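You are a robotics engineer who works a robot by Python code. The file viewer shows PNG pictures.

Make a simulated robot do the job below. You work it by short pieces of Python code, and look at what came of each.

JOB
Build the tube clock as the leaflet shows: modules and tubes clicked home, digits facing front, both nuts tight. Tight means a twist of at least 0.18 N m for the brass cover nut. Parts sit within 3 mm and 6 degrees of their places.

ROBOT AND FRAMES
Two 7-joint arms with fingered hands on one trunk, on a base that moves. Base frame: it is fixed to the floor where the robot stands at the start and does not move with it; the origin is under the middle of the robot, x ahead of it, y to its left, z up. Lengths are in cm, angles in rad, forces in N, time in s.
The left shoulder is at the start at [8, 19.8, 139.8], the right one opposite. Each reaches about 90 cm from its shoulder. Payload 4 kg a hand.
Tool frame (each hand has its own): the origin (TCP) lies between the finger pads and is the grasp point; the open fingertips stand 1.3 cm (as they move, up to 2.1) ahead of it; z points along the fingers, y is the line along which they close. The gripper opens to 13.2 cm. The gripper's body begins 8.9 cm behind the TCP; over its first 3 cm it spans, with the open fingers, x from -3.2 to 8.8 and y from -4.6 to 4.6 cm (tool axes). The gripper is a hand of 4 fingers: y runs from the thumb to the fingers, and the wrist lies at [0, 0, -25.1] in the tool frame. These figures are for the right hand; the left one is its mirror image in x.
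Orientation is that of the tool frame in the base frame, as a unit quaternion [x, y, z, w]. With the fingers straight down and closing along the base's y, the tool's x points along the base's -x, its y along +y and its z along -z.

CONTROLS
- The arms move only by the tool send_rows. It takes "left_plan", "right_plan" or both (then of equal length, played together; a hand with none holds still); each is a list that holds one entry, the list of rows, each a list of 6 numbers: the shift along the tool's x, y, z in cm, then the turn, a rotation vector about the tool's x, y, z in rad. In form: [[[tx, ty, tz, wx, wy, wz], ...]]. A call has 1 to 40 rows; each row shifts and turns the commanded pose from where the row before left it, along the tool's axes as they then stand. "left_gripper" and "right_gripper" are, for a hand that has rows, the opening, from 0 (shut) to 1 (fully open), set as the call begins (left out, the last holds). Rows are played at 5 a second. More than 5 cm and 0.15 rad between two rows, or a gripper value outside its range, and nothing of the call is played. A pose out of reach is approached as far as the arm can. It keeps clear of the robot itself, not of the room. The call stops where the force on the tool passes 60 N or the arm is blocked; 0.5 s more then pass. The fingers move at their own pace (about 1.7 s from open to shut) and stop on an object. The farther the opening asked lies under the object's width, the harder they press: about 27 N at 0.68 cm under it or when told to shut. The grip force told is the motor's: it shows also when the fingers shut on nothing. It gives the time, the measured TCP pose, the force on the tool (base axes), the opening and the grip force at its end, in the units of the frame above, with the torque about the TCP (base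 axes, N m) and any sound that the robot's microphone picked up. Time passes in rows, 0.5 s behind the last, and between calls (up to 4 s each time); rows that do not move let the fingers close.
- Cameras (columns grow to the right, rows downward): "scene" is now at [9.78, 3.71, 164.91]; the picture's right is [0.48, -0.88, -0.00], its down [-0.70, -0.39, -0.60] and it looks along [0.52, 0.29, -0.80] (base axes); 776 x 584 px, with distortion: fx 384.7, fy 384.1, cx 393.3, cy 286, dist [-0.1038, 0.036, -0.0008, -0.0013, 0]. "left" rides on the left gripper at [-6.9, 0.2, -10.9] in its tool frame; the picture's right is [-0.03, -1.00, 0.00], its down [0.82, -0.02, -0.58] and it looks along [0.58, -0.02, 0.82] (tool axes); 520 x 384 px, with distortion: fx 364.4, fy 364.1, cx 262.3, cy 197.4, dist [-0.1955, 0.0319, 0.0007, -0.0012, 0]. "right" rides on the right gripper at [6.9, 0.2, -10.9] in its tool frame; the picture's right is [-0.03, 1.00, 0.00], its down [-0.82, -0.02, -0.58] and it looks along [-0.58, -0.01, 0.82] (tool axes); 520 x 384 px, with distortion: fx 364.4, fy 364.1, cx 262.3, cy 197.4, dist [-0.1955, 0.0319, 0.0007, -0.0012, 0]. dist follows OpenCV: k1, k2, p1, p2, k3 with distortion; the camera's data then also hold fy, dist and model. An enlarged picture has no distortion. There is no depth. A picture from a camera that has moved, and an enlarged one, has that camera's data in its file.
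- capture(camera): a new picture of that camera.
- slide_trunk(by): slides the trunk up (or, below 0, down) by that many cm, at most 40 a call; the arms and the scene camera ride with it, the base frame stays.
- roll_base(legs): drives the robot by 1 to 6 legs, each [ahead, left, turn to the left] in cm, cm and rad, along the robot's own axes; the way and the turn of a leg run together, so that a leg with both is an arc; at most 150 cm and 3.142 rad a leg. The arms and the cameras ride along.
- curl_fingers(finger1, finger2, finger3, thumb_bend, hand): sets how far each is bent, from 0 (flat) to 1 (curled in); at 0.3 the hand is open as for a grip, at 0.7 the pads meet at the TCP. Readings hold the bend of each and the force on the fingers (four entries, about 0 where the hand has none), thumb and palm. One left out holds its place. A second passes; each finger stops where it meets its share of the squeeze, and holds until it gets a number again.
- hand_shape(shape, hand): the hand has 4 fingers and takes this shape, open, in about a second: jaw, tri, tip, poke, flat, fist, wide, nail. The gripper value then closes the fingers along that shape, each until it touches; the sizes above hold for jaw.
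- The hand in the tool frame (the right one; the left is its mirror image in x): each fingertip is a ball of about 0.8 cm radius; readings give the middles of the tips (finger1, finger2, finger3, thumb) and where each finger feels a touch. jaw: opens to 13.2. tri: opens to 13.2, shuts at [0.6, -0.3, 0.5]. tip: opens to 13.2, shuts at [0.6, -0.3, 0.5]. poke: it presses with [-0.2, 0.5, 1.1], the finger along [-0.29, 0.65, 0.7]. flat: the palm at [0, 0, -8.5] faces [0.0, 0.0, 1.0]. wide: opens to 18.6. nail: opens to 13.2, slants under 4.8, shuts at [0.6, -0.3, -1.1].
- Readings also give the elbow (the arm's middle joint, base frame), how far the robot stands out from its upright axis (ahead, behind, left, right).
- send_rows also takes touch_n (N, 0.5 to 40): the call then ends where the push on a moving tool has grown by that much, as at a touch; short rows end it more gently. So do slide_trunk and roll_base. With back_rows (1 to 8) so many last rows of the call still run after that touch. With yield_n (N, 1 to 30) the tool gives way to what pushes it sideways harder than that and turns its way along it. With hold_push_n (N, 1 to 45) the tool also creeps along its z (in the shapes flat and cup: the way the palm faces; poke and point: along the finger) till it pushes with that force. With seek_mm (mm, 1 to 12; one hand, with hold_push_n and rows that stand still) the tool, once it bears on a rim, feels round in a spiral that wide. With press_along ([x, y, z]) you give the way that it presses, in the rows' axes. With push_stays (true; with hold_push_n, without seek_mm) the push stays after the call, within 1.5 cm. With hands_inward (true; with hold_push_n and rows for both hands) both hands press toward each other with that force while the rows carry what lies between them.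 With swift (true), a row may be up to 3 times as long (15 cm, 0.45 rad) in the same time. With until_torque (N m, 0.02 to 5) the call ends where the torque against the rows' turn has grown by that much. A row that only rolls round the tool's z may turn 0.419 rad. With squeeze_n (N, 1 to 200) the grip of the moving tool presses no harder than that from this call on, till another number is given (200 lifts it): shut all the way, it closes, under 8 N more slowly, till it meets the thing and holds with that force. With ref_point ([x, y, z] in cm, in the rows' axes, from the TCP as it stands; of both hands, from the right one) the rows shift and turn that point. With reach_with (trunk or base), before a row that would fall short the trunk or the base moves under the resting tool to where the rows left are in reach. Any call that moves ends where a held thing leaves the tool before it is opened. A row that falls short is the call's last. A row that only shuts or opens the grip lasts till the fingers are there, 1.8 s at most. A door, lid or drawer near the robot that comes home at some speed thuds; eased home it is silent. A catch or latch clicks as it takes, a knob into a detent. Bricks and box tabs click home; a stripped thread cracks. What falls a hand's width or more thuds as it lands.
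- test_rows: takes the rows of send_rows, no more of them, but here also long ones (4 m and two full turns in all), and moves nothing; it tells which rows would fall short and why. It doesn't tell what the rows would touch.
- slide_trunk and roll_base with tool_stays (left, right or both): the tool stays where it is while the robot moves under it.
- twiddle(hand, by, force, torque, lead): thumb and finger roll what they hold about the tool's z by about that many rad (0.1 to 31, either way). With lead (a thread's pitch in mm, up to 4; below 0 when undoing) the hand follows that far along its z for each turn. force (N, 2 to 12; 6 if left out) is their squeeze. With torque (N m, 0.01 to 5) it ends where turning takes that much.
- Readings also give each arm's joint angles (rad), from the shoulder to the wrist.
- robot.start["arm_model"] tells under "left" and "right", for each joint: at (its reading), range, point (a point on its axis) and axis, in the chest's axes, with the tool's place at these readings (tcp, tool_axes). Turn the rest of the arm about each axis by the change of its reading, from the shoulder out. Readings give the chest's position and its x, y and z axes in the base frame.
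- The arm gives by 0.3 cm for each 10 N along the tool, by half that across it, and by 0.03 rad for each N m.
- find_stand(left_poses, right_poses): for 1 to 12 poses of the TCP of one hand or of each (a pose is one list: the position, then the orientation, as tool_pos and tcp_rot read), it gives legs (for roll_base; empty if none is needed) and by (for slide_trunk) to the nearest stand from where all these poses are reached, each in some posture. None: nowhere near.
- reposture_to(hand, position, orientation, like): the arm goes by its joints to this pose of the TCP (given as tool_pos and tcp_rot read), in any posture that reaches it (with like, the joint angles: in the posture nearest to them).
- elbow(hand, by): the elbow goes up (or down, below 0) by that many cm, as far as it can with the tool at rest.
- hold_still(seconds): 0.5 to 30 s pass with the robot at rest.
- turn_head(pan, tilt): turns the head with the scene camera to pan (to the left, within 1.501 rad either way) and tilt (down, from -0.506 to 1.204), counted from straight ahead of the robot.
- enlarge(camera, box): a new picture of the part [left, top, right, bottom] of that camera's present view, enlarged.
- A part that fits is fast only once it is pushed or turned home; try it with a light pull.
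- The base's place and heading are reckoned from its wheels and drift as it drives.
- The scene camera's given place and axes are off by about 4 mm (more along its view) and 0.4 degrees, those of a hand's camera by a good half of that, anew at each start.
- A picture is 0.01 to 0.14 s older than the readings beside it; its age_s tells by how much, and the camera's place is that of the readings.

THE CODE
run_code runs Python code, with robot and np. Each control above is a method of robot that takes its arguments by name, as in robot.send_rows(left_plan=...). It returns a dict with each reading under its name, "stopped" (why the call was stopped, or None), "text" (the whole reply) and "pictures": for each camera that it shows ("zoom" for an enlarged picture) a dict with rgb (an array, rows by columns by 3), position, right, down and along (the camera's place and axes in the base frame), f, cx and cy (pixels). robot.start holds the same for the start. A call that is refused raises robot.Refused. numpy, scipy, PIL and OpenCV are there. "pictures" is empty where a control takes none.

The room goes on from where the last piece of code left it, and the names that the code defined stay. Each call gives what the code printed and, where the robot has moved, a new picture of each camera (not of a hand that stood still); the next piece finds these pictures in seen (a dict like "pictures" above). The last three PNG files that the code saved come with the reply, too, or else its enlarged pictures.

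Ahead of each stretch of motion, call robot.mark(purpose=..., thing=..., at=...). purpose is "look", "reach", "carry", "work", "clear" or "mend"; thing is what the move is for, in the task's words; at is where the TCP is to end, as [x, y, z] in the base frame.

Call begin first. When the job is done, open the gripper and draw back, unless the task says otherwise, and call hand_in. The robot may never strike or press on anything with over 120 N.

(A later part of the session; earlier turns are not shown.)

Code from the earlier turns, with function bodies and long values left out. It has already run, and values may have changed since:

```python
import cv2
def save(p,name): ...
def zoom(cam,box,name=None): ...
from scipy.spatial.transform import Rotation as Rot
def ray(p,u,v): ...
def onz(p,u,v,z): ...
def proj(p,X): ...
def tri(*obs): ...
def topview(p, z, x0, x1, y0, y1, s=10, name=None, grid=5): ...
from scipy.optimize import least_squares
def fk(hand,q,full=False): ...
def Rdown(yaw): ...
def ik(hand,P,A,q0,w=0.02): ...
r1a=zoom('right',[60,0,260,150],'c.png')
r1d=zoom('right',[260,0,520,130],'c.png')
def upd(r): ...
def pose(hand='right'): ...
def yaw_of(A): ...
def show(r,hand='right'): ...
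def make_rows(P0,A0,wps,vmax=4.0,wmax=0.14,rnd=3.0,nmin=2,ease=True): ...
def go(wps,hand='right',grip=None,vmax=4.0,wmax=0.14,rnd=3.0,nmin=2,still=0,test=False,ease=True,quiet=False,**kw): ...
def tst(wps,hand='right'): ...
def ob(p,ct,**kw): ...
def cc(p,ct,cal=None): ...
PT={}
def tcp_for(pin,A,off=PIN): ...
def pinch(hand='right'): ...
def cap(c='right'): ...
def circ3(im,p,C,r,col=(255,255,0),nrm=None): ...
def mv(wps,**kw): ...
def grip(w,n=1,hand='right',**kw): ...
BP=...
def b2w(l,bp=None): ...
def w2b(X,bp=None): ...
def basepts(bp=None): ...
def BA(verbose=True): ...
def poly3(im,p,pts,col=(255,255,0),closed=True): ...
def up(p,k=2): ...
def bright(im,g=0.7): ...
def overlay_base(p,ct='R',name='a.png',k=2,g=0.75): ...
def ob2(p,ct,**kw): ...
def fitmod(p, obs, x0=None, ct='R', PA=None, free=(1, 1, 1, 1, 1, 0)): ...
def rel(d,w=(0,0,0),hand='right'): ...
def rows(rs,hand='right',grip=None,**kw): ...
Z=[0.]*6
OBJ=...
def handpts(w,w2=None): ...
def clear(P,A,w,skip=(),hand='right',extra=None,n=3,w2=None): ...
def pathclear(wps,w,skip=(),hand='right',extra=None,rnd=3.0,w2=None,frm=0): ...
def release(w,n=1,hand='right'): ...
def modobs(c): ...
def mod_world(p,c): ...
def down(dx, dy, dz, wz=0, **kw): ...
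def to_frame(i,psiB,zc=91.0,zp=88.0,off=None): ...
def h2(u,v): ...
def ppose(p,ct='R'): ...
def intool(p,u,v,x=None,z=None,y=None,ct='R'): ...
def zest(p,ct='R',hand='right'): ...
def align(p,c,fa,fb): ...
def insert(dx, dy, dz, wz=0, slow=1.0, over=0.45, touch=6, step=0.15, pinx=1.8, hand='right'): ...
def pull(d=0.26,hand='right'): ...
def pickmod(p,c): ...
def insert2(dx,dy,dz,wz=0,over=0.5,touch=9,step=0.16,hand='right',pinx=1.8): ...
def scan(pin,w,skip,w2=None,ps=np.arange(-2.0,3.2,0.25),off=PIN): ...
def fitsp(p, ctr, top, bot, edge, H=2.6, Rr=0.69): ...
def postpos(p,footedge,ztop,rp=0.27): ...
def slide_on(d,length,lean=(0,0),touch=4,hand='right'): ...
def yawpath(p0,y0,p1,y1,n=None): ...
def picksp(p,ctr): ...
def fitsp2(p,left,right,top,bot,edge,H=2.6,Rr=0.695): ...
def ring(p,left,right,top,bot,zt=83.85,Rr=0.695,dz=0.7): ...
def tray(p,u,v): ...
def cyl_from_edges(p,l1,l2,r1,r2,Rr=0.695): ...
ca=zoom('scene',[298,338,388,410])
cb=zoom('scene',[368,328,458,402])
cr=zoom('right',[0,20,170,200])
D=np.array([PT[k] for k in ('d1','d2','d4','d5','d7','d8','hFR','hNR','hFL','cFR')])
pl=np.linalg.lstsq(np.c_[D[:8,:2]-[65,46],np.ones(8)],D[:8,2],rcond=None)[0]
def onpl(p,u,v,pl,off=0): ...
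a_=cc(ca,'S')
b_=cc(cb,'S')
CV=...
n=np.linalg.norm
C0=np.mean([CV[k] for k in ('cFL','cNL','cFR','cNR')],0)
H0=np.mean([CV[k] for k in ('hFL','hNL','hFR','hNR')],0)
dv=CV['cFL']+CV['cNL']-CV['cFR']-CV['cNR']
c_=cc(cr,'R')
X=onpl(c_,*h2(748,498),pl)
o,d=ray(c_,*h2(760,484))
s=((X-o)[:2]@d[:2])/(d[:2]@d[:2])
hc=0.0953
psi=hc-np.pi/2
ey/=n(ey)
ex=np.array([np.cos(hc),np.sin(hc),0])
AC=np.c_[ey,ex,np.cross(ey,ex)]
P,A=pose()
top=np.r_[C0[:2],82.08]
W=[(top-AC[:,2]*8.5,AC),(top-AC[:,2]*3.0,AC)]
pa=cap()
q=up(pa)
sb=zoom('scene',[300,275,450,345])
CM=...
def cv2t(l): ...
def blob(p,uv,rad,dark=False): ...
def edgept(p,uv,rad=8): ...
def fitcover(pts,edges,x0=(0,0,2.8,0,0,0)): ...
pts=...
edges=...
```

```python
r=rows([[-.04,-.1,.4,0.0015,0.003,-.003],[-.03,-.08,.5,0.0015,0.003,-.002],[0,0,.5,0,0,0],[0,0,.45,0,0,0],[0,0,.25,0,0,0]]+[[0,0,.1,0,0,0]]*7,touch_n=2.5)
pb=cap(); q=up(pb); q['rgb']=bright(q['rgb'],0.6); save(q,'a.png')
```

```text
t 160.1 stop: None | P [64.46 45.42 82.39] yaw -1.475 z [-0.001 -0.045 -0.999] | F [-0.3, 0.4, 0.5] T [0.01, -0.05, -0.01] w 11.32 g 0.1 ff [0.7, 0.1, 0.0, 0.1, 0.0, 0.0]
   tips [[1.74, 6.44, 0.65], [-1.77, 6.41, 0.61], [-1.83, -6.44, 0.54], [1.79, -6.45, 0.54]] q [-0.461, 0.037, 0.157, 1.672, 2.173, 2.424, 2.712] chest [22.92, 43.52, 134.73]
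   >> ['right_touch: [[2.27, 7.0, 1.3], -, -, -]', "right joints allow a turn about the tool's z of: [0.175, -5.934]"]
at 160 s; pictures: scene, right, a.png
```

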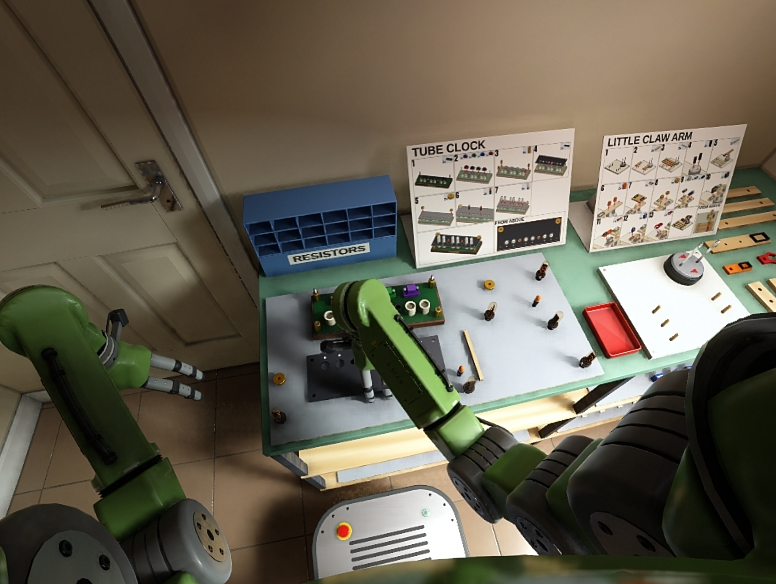

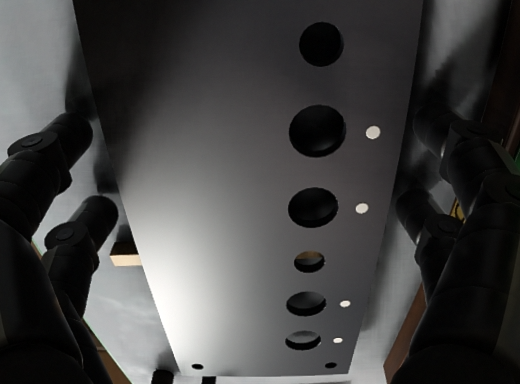

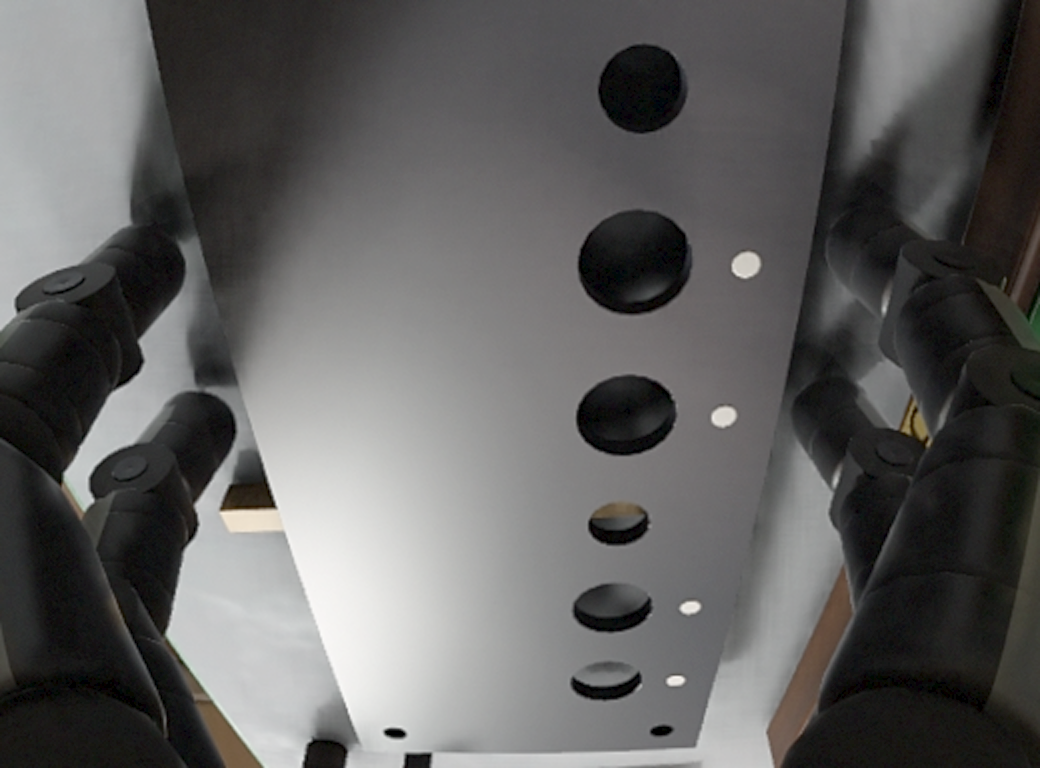

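```python
def covermeas(p,x0,quiet=False,keys=('d4','d5','d7','d8','hF','hB')):
    P,A=ppose(p); q=cc(p,'R'); x=np.array(x0,float)
    T=lambda l:P+A@(x[:3]+Rot.from_rotvec(x[3:]).as_matrix()@cv2t(l))
    pts=[(p,k,blob(p,proj(q,T(CM[k])),12 if k in('d4','d5') else 9,k[0]=='h')) for k in keys]
    edges=[(p,lx,edgept(p,proj(q,T((lx,ly))),7)) for lx in (7.325,-3.06) for ly in (-5,-4,0,3,6.5,9)]
    return fitcover(pts,edges,x)
x=covermeas(pb,[0,0,0.1,0,0,0])
r=rows([[0,0,-0.13,0,0,0],Z,Z,Z,Z],grip=9.6,squeeze_n=22)
pc=cap(); q=up(pc); q['rgb']=bright(q['rgb'],0.6); save(q,'a.png')
x=covermeas(pc,x+[0,0,.1,0,0,0])
```

```text
[ 0.014  0.052  0.196  0.006 -0.003 -0.003] [-1.  -0.1 -0.6 -0.3 -0.1 -0.2  0.2  0.1  1.7  0.8 -0.1  0.4 -0.2  0.  -0.   0.3  0.3  0.3  0.6  0.8  1.1  0.9 -5.   1. ]
t 161.5 stop: None | P [64.48 45.43 82.34] yaw -1.475 z [-0.001 -0.045 -0.999] | F [1.4, -0.5, -0.8] T [0.03, -0.07, -0.03] w 9.84 g 17.5 ff [19.1, 18.9, 18.7, 0.0, 18.2, 0.1]
   tips [[1.81, 5.74, 0.5], [-1.89, 5.7, 0.56], [-1.87, -5.62, 0.5], [1.73, -5.73, 0.51]] q [-0.459, 0.033, 0.159, 1.676, 2.173, 2.426, 2.71] chest [22.95, 43.52, 134.72]
   >> ['right_touch: [[1.92, 5.31, 0.64], [-1.83, 5.18, 0.59], [-1.83, -5.21, 0.54], [1.8, -5.2, 0.39]]', "right joints allow a turn about the tool's z of: [0.175, -5.934]"]
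[ 0.095  0.009  0.164  0.002  0.001 -0.001] [-1.5 -0.1 -1.4 -0.4 -1.1 -0.5 -1.  -0.4  0.6  0.1  0.   1.  -0.8 -0.5  2.5 -0.2 -0.2 -0.   0.8  0.7  0.7  0.5  0.5  0.7]
at 161 s; pictures: scene, right, a.png
```

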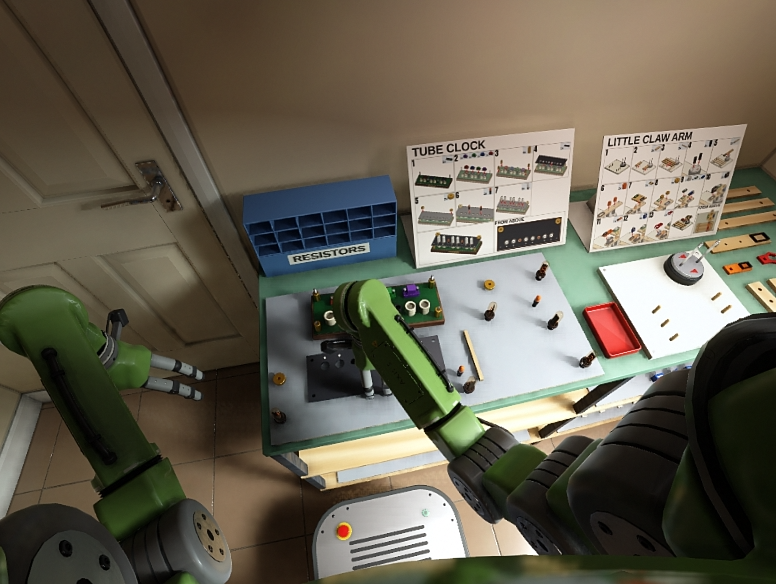

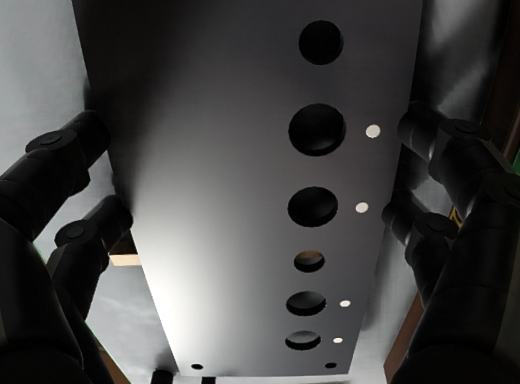

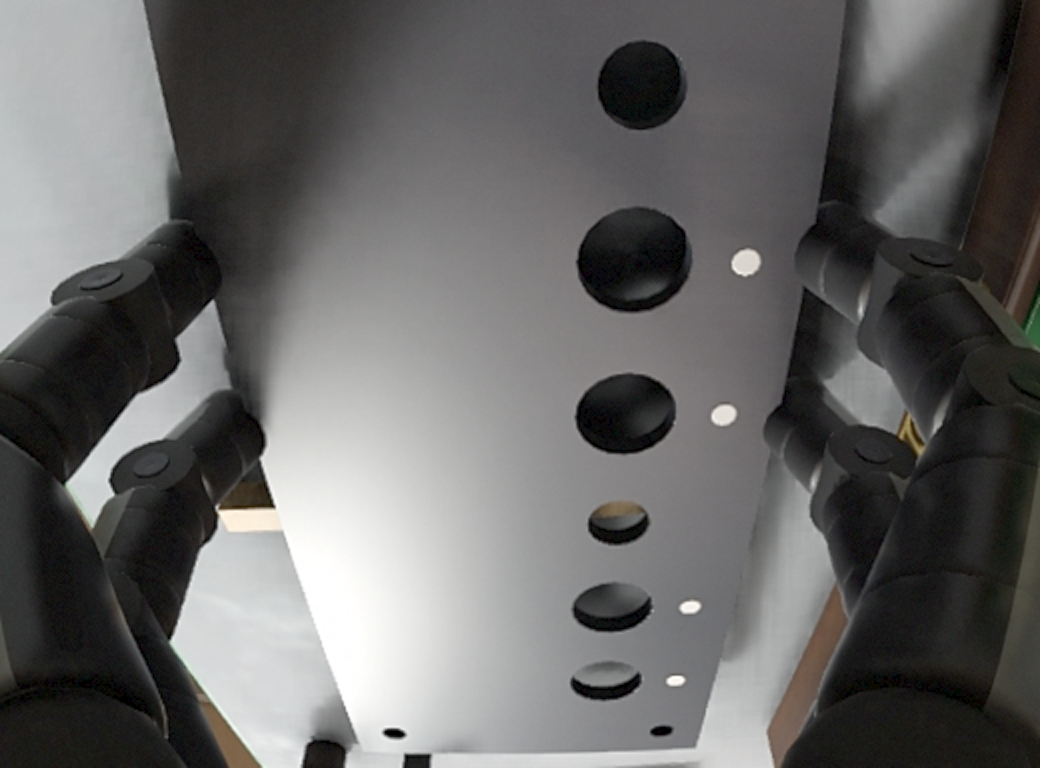

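```python
P,A=pose(); y0=yaw_of(A); psiB=BP['th']+np.pi/2
Cb=b2w((2.132,0,89.05)); Cb[:2]-=(Rdown(psiB)@np.array([x[0],x[1],0]))[:2]
p1=np.r_[P[:2],90.8]
W=[(P+[0,0,3.5],A),(p1,y0+0.05),(p1+[0.5,0,0],y0+1.4)]+yawpath(p1+[0.5,0,0],y0+1.4,np.r_[Cb[:2],90.6],psiB,n=2)+[(Cb,psiB)]
print(go(W,test=True,vmax=2.2,wmax=0.13,rnd=1.5))
rws,ps=make_rows(P,A,[(p,Rdown(a) if np.isscalar(a) else a) for p,a in W],2.2,0.13,1.5)
for p,a in ps[::2]:
    cs=np.array([p+a@np.array([sx*14.6,sy*5.2,0.55]) for sx in(1,-1) for sy in(1,-1)]); print(p,round(yaw_of(a),2),'maxx %.1f minz %.1f'%(cs[:,0].max(),cs[:,2].min()))
```

```text
('every row is in reach\nright fingertips at the last pose, as now bent (base frame): [[73.2, 42.5, 88.7], [72.9, 46.1, 88.6], [84.3, 47.0, 88.6], [84.6, 43.5, 88.6]]', 30)
[64.48  45.43  83.209] -1.47 maxx 71.1 minz 82.0
[64.48  45.43  87.118] -1.46 maxx 71.2 minz 86.1
[64.543 45.43  90.426] -1.36 maxx 72.7 minz 89.9
[64.612 45.43  90.686] -1.1 maxx 75.9 minz 90.1
[64.696 45.43  90.792] -0.84 maxx 78.3 minz 90.2
[64.813 45.429 90.8  ] -0.59 maxx 79.9 minz 90.2
[65.052 45.422 90.797] -0.33 maxx 80.5 minz 90.2
[65.501 45.405 90.792] -0.07 maxx 80.4 minz 90.2
[67.033 45.339 90.77 ] 0.18 maxx 82.3 minz 90.2
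[69.074 45.249 90.74 ] 0.44 maxx 84.5 minz 90.2
[71.115 45.158 90.711] 0.7 maxx 85.6 minz 90.2
[73.156 45.068 90.681] 0.95 maxx 85.8 minz 90.1
[75.197 44.978 90.651] 1.21 maxx 85.2 minz 90.1
[77.236 44.888 90.621] 1.47 maxx 83.9 minz 90.1
[78.7   44.823 89.918] 1.65 maxx 85.1 minz 89.4
at 161 s; pictures: scene
```

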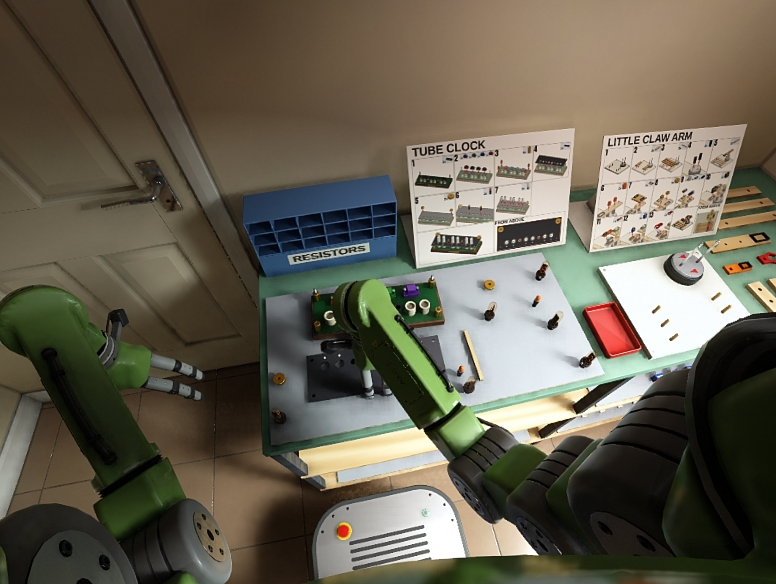

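```python
ref_a=zoom('scene',[303,280,353,345]); ref_b=zoom('scene',[400,268,452,332])
robot.mark(purpose='carry',thing='cover',at=[float(Cb[0]),float(Cb[1]),86.6])
r=mv(W,vmax=2.2,wmax=0.13,rnd=1.5)
pd=cap(); x=covermeas(pd,x); print(ppose(pd)[0])
sa=zoom('scene',[298,265,368,345]); sb=zoom('scene',[392,255,462,335])
for q,nm in ((sa,'a.png'),(sb,'b.png')):
    z=dict(q); z['rgb']=bright(q['rgb'],0.65); save(z,nm)
```

```text
t 167.9 stop: None | P [78.63 44.87 89.16] yaw 1.649 z [-0.004 -0.002 -1.   ] | F [0.2, 0.1, -0.9] T [-0.02, 0.03, -0.03] w 9.92 g 13.4 ff [11.4, 11.4, 11.9, 0.0, 11.0, 0.1]
   tips [[1.82, 5.74, 0.54], [-1.89, 5.7, 0.56], [-1.87, -5.62, 0.5], [1.76, -5.83, 0.57]] q [-0.265, 0.169, 0.778, 0.845, 2.332, 2.251, -0.475] chest [22.9, 43.53, 134.74]
   >> ['right_touch: [[1.81, 5.24, 0.63], [-1.85, 5.14, 0.59], [-1.77, -5.17, 0.6], [1.84, -5.16, 0.44]]', "right joints allow a turn about the tool's z of: [3.491, -2.618]"]
[ 0.101 -0.007  0.237  0.004 -0.009 -0.003] [-1.7 -0.2 -1.3 -0.5 -1.2 -0.8 -0.6 -0.5 -1.3  0.3  0.7  1.2 -0.1 -0.1  0.   0.3  0.3  0.6  0.7  0.7  0.8  0.7  1.   0.9]
[78.873 44.918 89.201]
at 168 s; pictures: scene, right, a.png, b.png
```

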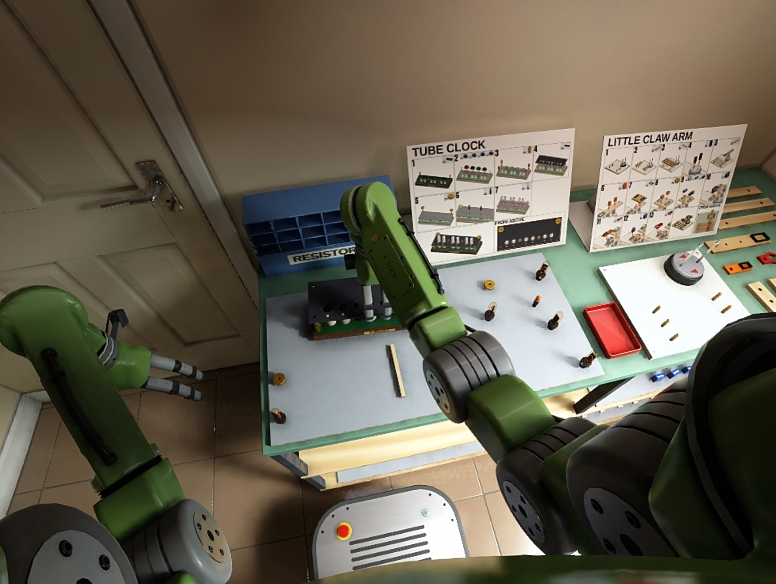

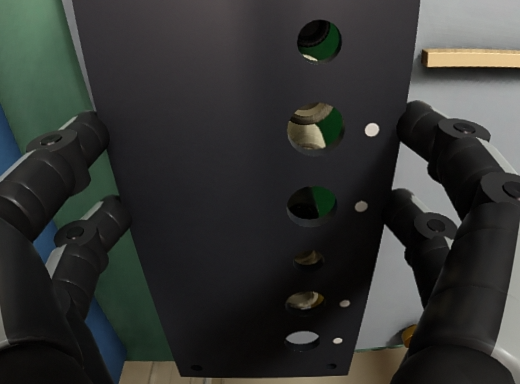

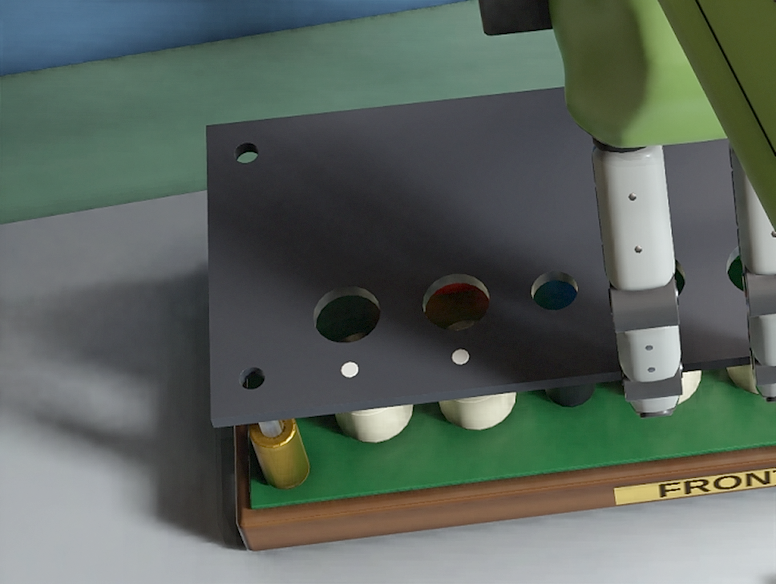

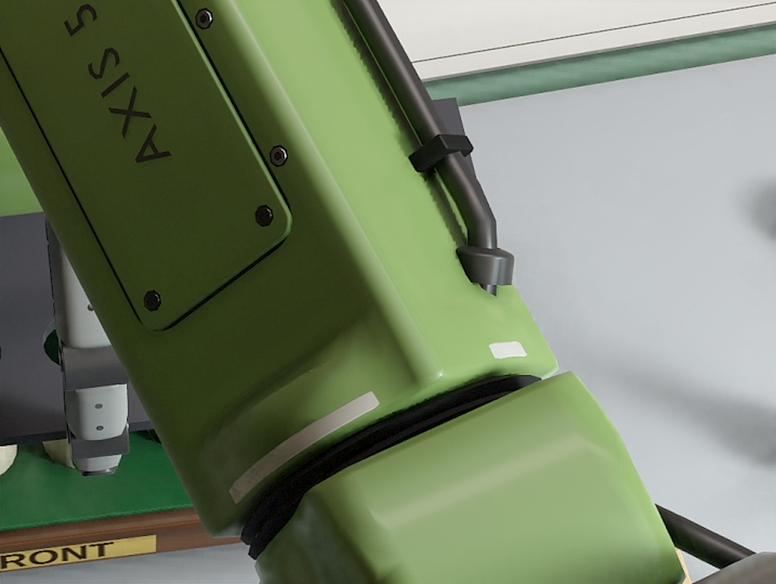

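```python
z=dict(ref_a); z['rgb']=bright(ref_a['rgb'],0.65); save(z,'a.png')
sc=zoom('scene',[303,280,353,345]); z=dict(sc); z['rgb']=bright(sc['rgb'],0.65); save(z,'b.png'); print(ref_a['position'],sc['position'],ref_a['along'],sc['along'],ref_a['right'],sc['right'])
ha=zoom('right',[270,10,390,235]); im,q=overlay_base(ha,name='c.png',g=0.6)
```

```text
[ 33.07  43.62 159.51] [ 33.18  43.63 159.5 ] [ 0.556 -0.032 -0.831] [ 0.555 -0.032 -0.831] [-0.056 -0.999  0.001] [-0.056 -0.999  0.001]
at 168 s; pictures: a.png, b.png, c.png
```

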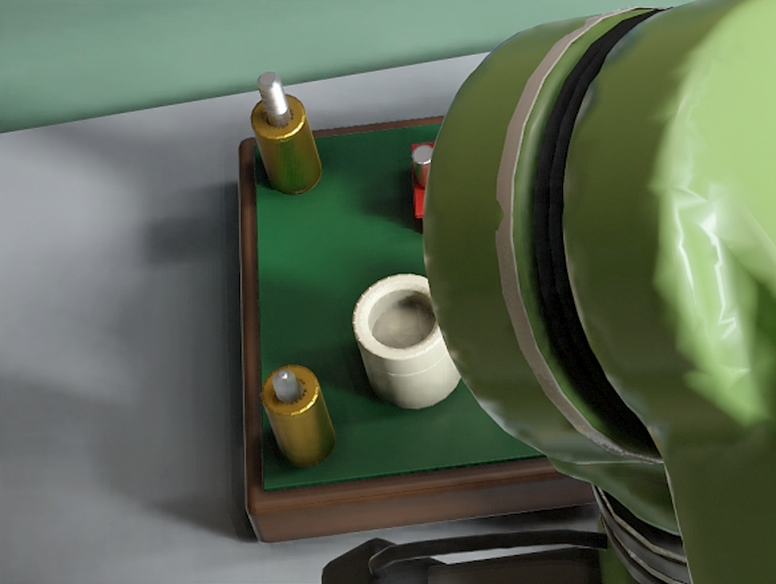

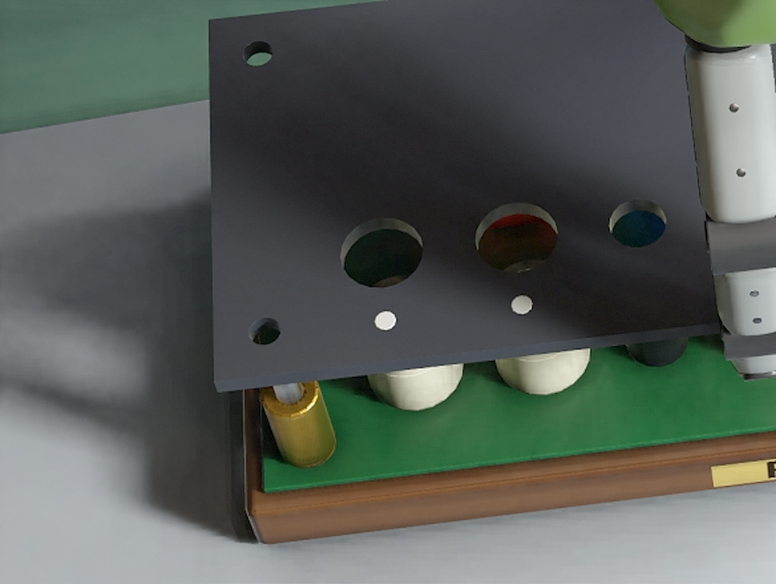

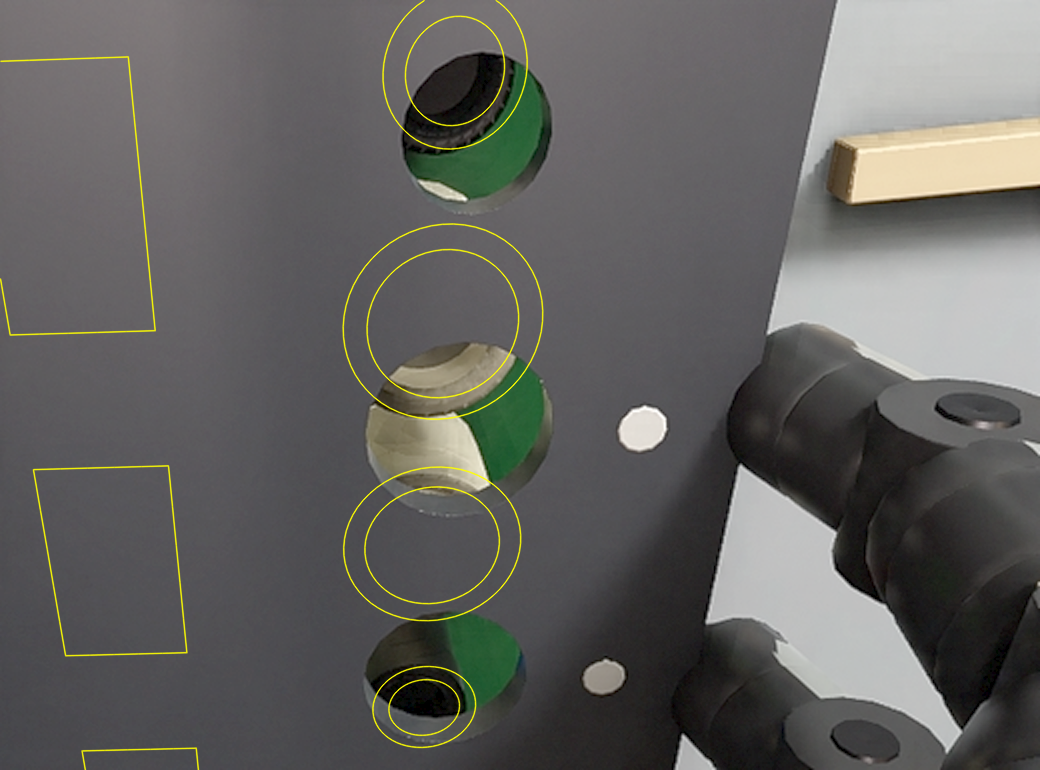

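```python
hb=zoom('right',[170,335,360,384]); z=up(hb); z['rgb']=bright(z['rgb'],0.45); save(z,'a.png')
x=covermeas(pd,x,keys=('d4','d5','d7','d8'))
P,A=pose(); Pp,Ap=ppose(pd); print(Ap[2],A[2],yaw_of(Ap))
Pm=np.array([78.71,(P[1]+Pp[1])/2,(P[2]+Pp[2])/2])
def covw(l,x=x,P=Pm,A=Ap): return P+A@(x[:3]+Rot.from_rotvec(x[3:]).as_matrix()@cv2t(l))
B=basepts()
for k,l in dict(BL=(6.132,13.385),BR=(6.132,-13.385),FL=(-1.868,13.385),FR=(-1.868,-13.385)).items(): print(k,covw(l),B[k+'t'],covw(l)-B[k+'t'])
q=cc(sc,'S'); zl=covw((2,13.4))[2]
print('scene: back',onz(q,258,53.5,zl)-onz(q,268,79,BP['zB']),'front',onz(q,264.5,331,zl)-onz(q,284,376,BP['zF']))
print(onz(q,268,79,BP['zB'])-B['BLt'],onz(q,284,376,BP['zF'])-B['FLt'])
zr_=covw((7.3,-14.58))[2]
print('right corner',onz(cc(sb,'S'),457,99,zr_)-covw((7.325,-14.585)),'left corner',onz(q,208,19,zl)-covw((7.325,14.585)),onz(q,215,383,zl)-covw((-3.06,14.585)))
```

```text
[ 0.006  0.062  0.249  0.037 -0.017 -0.001] [-1.3  0.6 -0.7 -0.4 -0.6 -0.9 -0.1 -0.4  0.4  0.3 -0.2 -0.3 -0.5 -0.4  0.2  0.2  0.7  0.7  0.9  0.9]
[ 0.001  0.002 -1.   ] [ 0.001  0.004 -1.   ] 1.6506705668413286
BL [81.547 58.544 89.285] [81.612 58.386 87.892] [-0.065  0.158  1.393]
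BR [83.719 31.866 88.857] [83.781 31.717 87.892] [-0.062  0.149  0.965]
FL [73.578 57.9   89.005] [73.635 57.737 87.006] [-0.057  0.163  1.999]
FR [75.75  31.221 88.577] [75.804 31.068 87.006] [-0.054  0.154  1.571]
scene: back [-0.072  0.031  1.248] front [0.035 0.104 2.135]
[ 0.075 -0.025  0.   ] [ 0.045 -0.072  0.   ]
right corner [ 0.042 -0.178 -0.001] left corner [ 0.09  -0.139 -0.205] [ 0.099 -0.165  0.158]
at 168 s; pictures: a.png
```

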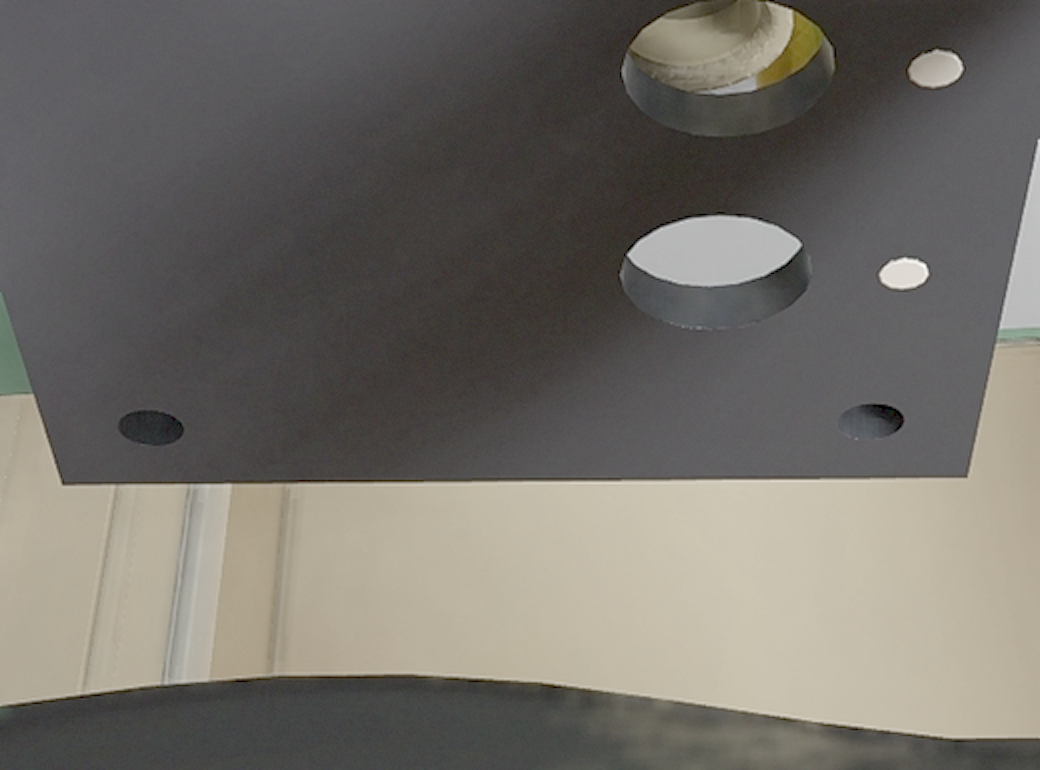

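```python
pts=[(hb,'cB',h2(62,484)),(hb,'cF',h2(968,477)),(hb,'hB',h2(151,427)),(hb,'hF',h2(871,421)),(hb,'d8',h2(904,273)),(hb,'d7',h2(936,68)),(ha,'d4',h2(643,428)),(ha,'d5',h2(604,677))]
Pq,Aq=ppose(pd); q=cc(pd,'R'); x=np.array([0.1,0,0.24,0.004,-0.009,-0.003])
T=lambda l:Pq+Aq@(x[:3]+Rot.from_rotvec(x[3:]).as_matrix()@cv2t(l))
edges=[(pd,lx,edgept(pd,proj(q,T((lx,ly))),7)) for lx in (7.325,-3.06) for ly in (-5,-4,0,3,6.5,9)]
x=fitcover(pts,edges,x)
for k,l in dict(BL=(6.132,13.385),BR=(6.132,-13.385),FL=(-1.868,13.385),FR=(-1.868,-13.385)).items(): print(k,covw(l,x),covw(l,x)-B[k+'t'])
q=cc(sc,'S'); zl=covw((2,13.4),x)[2]
print('scene: back',onz(q,258,53.5,zl)-onz(q,268,79,BP['zB']),'front',onz(q,264.5,331,zl)-onz(q,284,376,BP['zF']))
zr_=covw((7.3,-14.58),x)[2]
print('right corner',onz(cc(sb,'S'),457,99,zr_)-covw((7.325,-14.585),x),'left corner',onz(q,208,19,zl)-covw((7.325,14.585),x),onz(q,215,383,zl)-covw((-3.06,14.585),x))
```

```text
[ 0.117 -0.019  0.227 -0.003 -0.009 -0.002] [ 0.2  0.7  0.3 -0.1  0.1  0.5  0.4 -0.1 -1.4 -0.4 -1.5 -0.6 -2.3 -0.3 -1.8 -0.5  0.   0.1  0.1  0.3  0.3  0.5  1.1  1.   1.1  0.9  0.9  0.8]
BL [81.631 58.446 89.035] [0.019 0.06  1.142]
BR [83.818 31.766 88.828] [0.037 0.049 0.936]
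FL [73.657 57.792 89.078] [0.023 0.055 2.072]
FR [75.845 31.112 88.872] [0.041 0.044 1.866]
scene: back [-0.014  0.048  1.165] front [0.083 0.121 2.051]
right corner [-0.01  -0.091  0.   ] left corner [ 0.065 -0.023  0.02 ] [ 0.066 -0.037 -0.037]
at 168 s; pictures: none, as the robot has not moved
```

```python
rs=[[.03,.015,.15,0.001,.004,0],[.03,.015,.2,0.001,.004,0]]+[[0,0,.15,0,0,0]]*5+[[0,0,.2,0,0,0]]*5+[[0,0,.15,0,0,0]]*6
r=rows(rs,touch_n=4)
pd=cap(); sc=zoom('scene',[298,275,378,345]); z=dict(sc); z['rgb']=bright(sc['rgb'],0.65); save(z,'a.png')
hb=zoom('right',[170,320,360,384]); z=up(hb); z['rgb']=bright(z['rgb'],0.5); save(z,'b.png')
```

```text
t 171.7 stop: stopped in row 17 (right hand): the force on the tool changed by as much as was asked; the commanded pose now lies on the row's line, as far along as the tool got | P [78.7  44.74 86.95] yaw 1.649 z [ 0.006 -0.011 -1.   ] | F [-0.1, 0.1, 0.9] T [0.01, -0.02, 0.02] w 9.92 g 12.4 ff [10.5, 10.5, 11.9, 0.1, 9.7, 0.0]
   tips [[1.82, 5.74, 0.54], [-1.89, 5.7, 0.56], [-1.87, -5.62, 0.5], [1.82, -5.66, 0.63]] q [-0.269, 0.185, 0.707, 0.85, 2.377, 2.161, -0.415] chest [22.85, 43.53, 134.74]
   >> ['right_touch: [[1.8, 5.16, 0.6], [-1.84, 5.28, 0.59], [-1.87, -5.2, 0.59], [1.82, -5.29, 0.53]]', "right joints allow a turn about the tool's z of: [3.491, -2.618]", "stopped in row 17 (right hand): the force on the tool changed by as much as was asked; the commanded pose now lies on the row's line, as far along as the tool got"]
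at 172 s; pictures: scene, right, a.png, b.png
```

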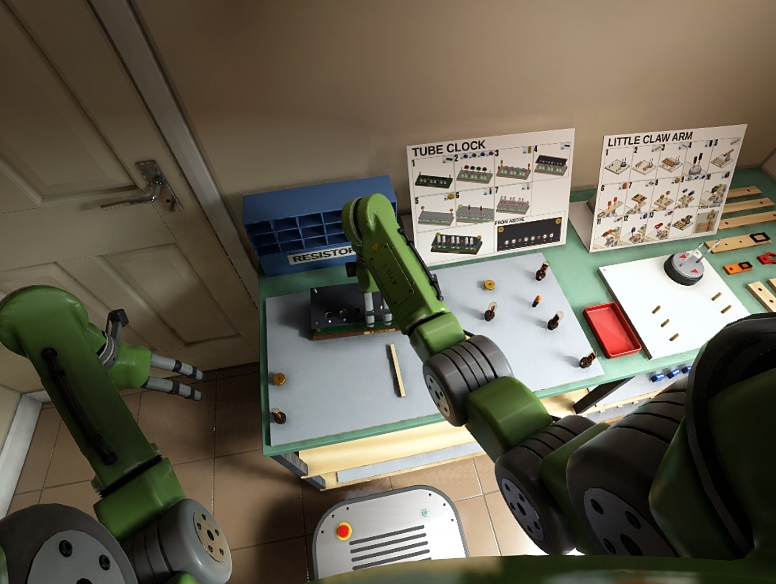

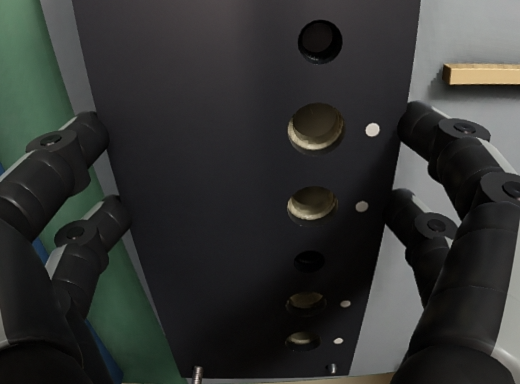

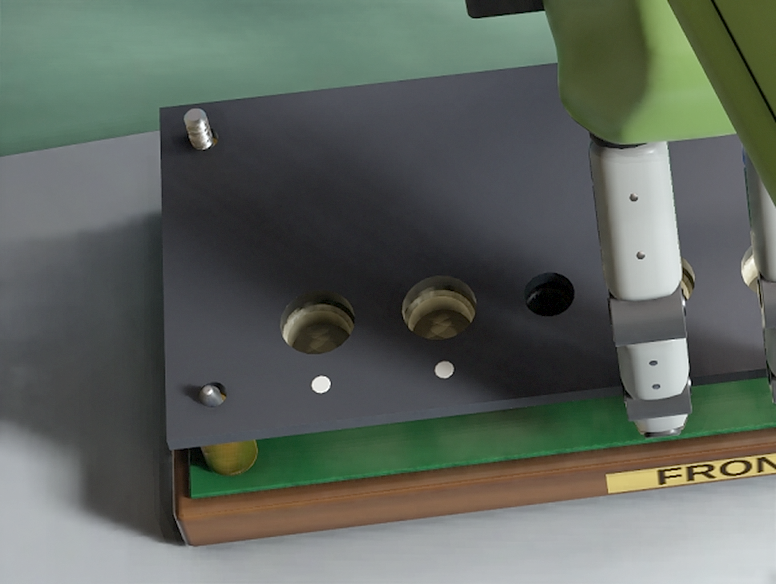

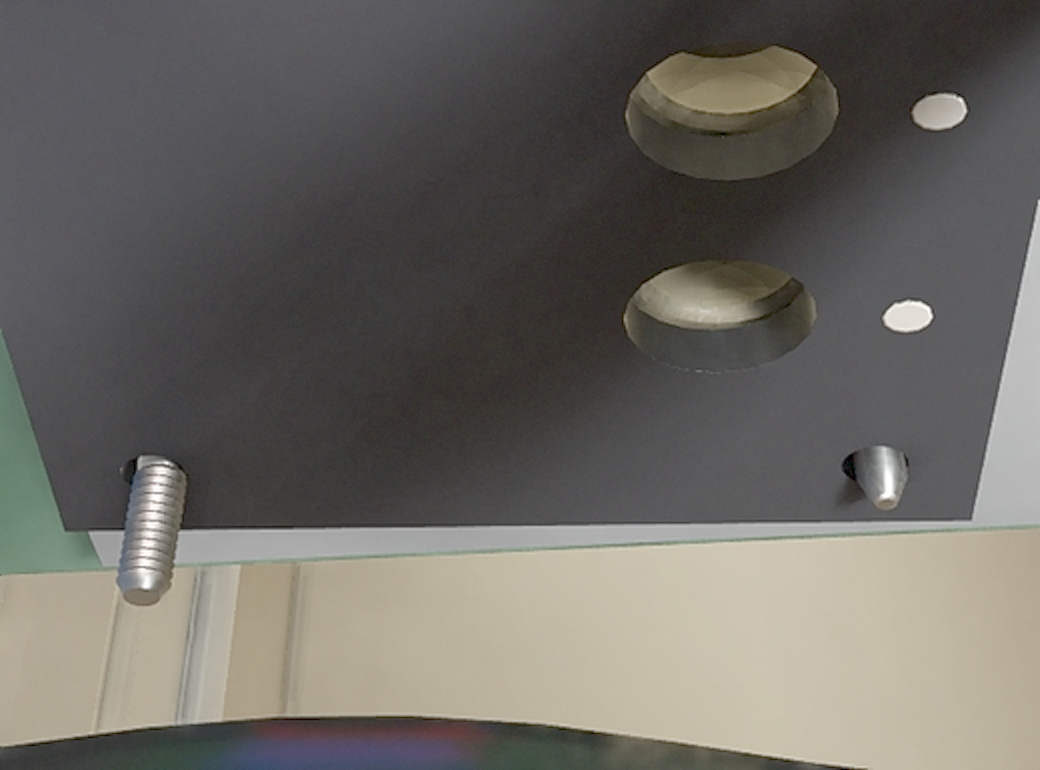

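```python
ha=zoom('right',[270,10,390,235]); q=up(ha); q['rgb']=bright(q['rgb'],0.6); save(q,'a.png')
Pq,Aq=ppose(pd); q=cc(pd,'R')
T=lambda l:Pq+Aq@(x[:3]+Rot.from_rotvec(x[3:]).as_matrix()@cv2t(l))
pts=[(hb,'cB',h2(65,530)),(hb,'cF',h2(972,519)),(hb,'d8',h2(908,316)),(hb,'d7',h2(939,111))]+[(pd,k,blob(pd,proj(q,T(CM[k])),12)) for k in('d4','d5')]
edges=[(pd,lx,edgept(pd,proj(q,T((lx,ly))),7)) for lx in (7.325,-3.06) for ly in (-5,-4,0,3,6.5,9)]
x=fitcover(pts,edges,x)
Pm=(Pq+pose()[0])/2
for k,l in dict(BL=(6.132,13.385),BR=(6.132,-13.385),FL=(-1.868,13.385),FR=(-1.868,-13.385)).items(): print(k,covw(l,x,Pm,Aq))
sb=zoom('scene',[405,265,460,335]); z=dict(sb); z['rgb']=bright(sb['rgb'],0.65); save(z,'b.png')
```

```text
[ 0.11   0.     0.212  0.001 -0.01  -0.004] [ 0.2  0.8  0.4  0.  -1.3 -0.5 -1.3 -0.8 -1.8 -0.1 -1.4 -0.2  0.1  0.   0.1  0.2  0.2  0.2  0.7  0.6  0.9  1.1  1.   0.9]
BL [81.7   58.269 86.706]
BR [83.908 31.591 86.73 ]
FL [73.727 57.609 86.663]
FR [75.936 30.931 86.687]
at 172 s; pictures: a.png, b.png
```

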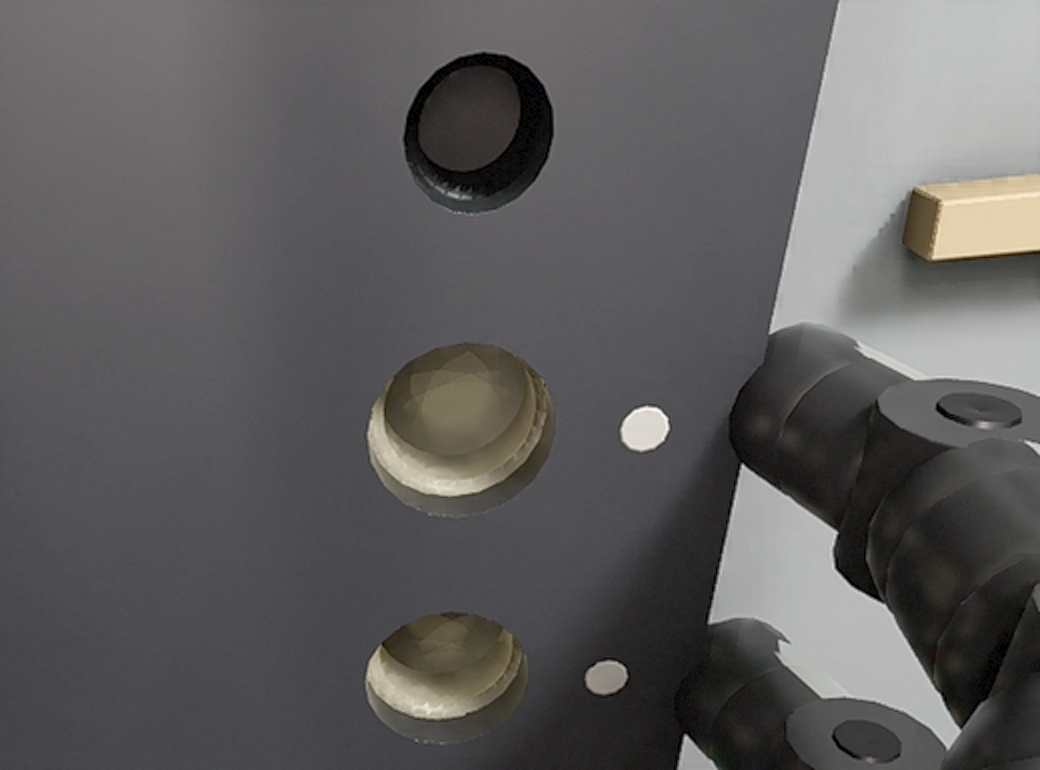

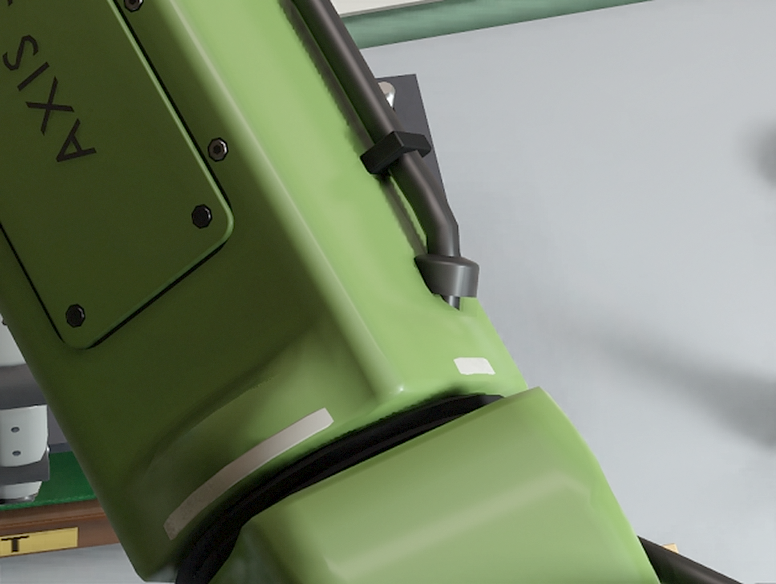

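```python
P,A=pose()
robot.mark(purpose='clear',thing='cover',at=(P+[0,0,3.6]).tolist())
r=rows([Z,[0,0,-.8,0,0,0],[0,0,-1.6,0,0,0],[0,0,-1.2,0,0,0]],grip=11.5)
ZC=86.68
for k in list(OBJ):
    if k[0] in 'sm' and k[1].isdigit() or k.endswith('s') and k[:2] in('BL','BR','FL','FR'): OBJ.pop(k)
for lx in (-1,2,5.2):
    for ly in np.linspace(-12.5,12.5,11): OBJ['cov%d_%d'%(lx,ly)]=(*b2w((lx,ly,0))[:2],2.1,ZC)
psi=2.7; G=PT['nutR'][:2]
W=[(tcp_for([*G,90.3],psi),psi),(tcp_for([*G,84.6],psi),psi)]
print(pathclear(W,3.9,skip=['nutR']),tst(W),clear(tcp_for([*G,82.1],psi),psi,3.9,skip=['nutR']))
robot.mark(purpose='reach',thing='nut',at=tcp_for([*G,82.1],psi).tolist())
r=mv(W,grip=3.9,vmax=3.5); print(pinch())
pa=zoom('right',[170,35,340,165]); q=up(pa); q['rgb']=bright(q['rgb'],0.7); save(q,'a.png')
sb=zoom('scene',[300,275,450,345]); overlay_base(sb,'S','b.png',k=1)
```

```text
t 174.0 stop: None | P [78.79 44.82 90.56] yaw 1.649 z [ 0.006 -0.011 -1.   ] | F [0.8, 0.3, 0.1] T [-0.02, -0.02, 0.0] w 11.57 g 0.1 ff [0.1, 0.1, 0.1, 0.0, 0.0, 0.1]
   tips [[1.8, 6.57, 0.62], [-1.85, 6.45, 0.61], [-1.82, -6.59, 0.5], [1.83, -6.6, 0.51]] q [-0.271, 0.162, 0.812, 0.848, 2.293, 2.292, -0.499] chest [22.85, 43.53, 134.74]
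   >> ["right joints allow a turn about the tool's z of: [3.665, -2.618]"]
[(1.44, 'BR'), (2.39, 'T3'), (2.5, 'cov-1_0'), (2.5, 'cov-1_2')] ('every row is in reach', 11) [(3.2, 'T3'), (5.01, 'lampB'), (6.1, 'cov5_-12')]
t 177.5 stop: None | P [82.62 17.69 84.92] yaw 2.702 z [-0.008  0.002 -1.   ] | F [0.1, 0.5, -0.8] T [0.01, 0.0, -0.03] w 4.04 g 0.0 ff [0.0, 0.0, 0.1, 0.0, 0.0, 0.0]
   tips [[1.75, 2.69, 0.49], [-1.83, 2.67, 0.46], [-1.76, -2.72, 0.5], [1.86, -2.76, 0.49]] q [0.297, 0.175, 0.827, 0.623, 2.484, 1.995, -1.941] chest [23.06, 43.53, 134.63]
   >> ["right joints allow a turn about the tool's z of: [5.061, -1.047]"]
[84.245 16.925 84.406]
at 178 s; pictures: scene, right, a.png, b.png
```

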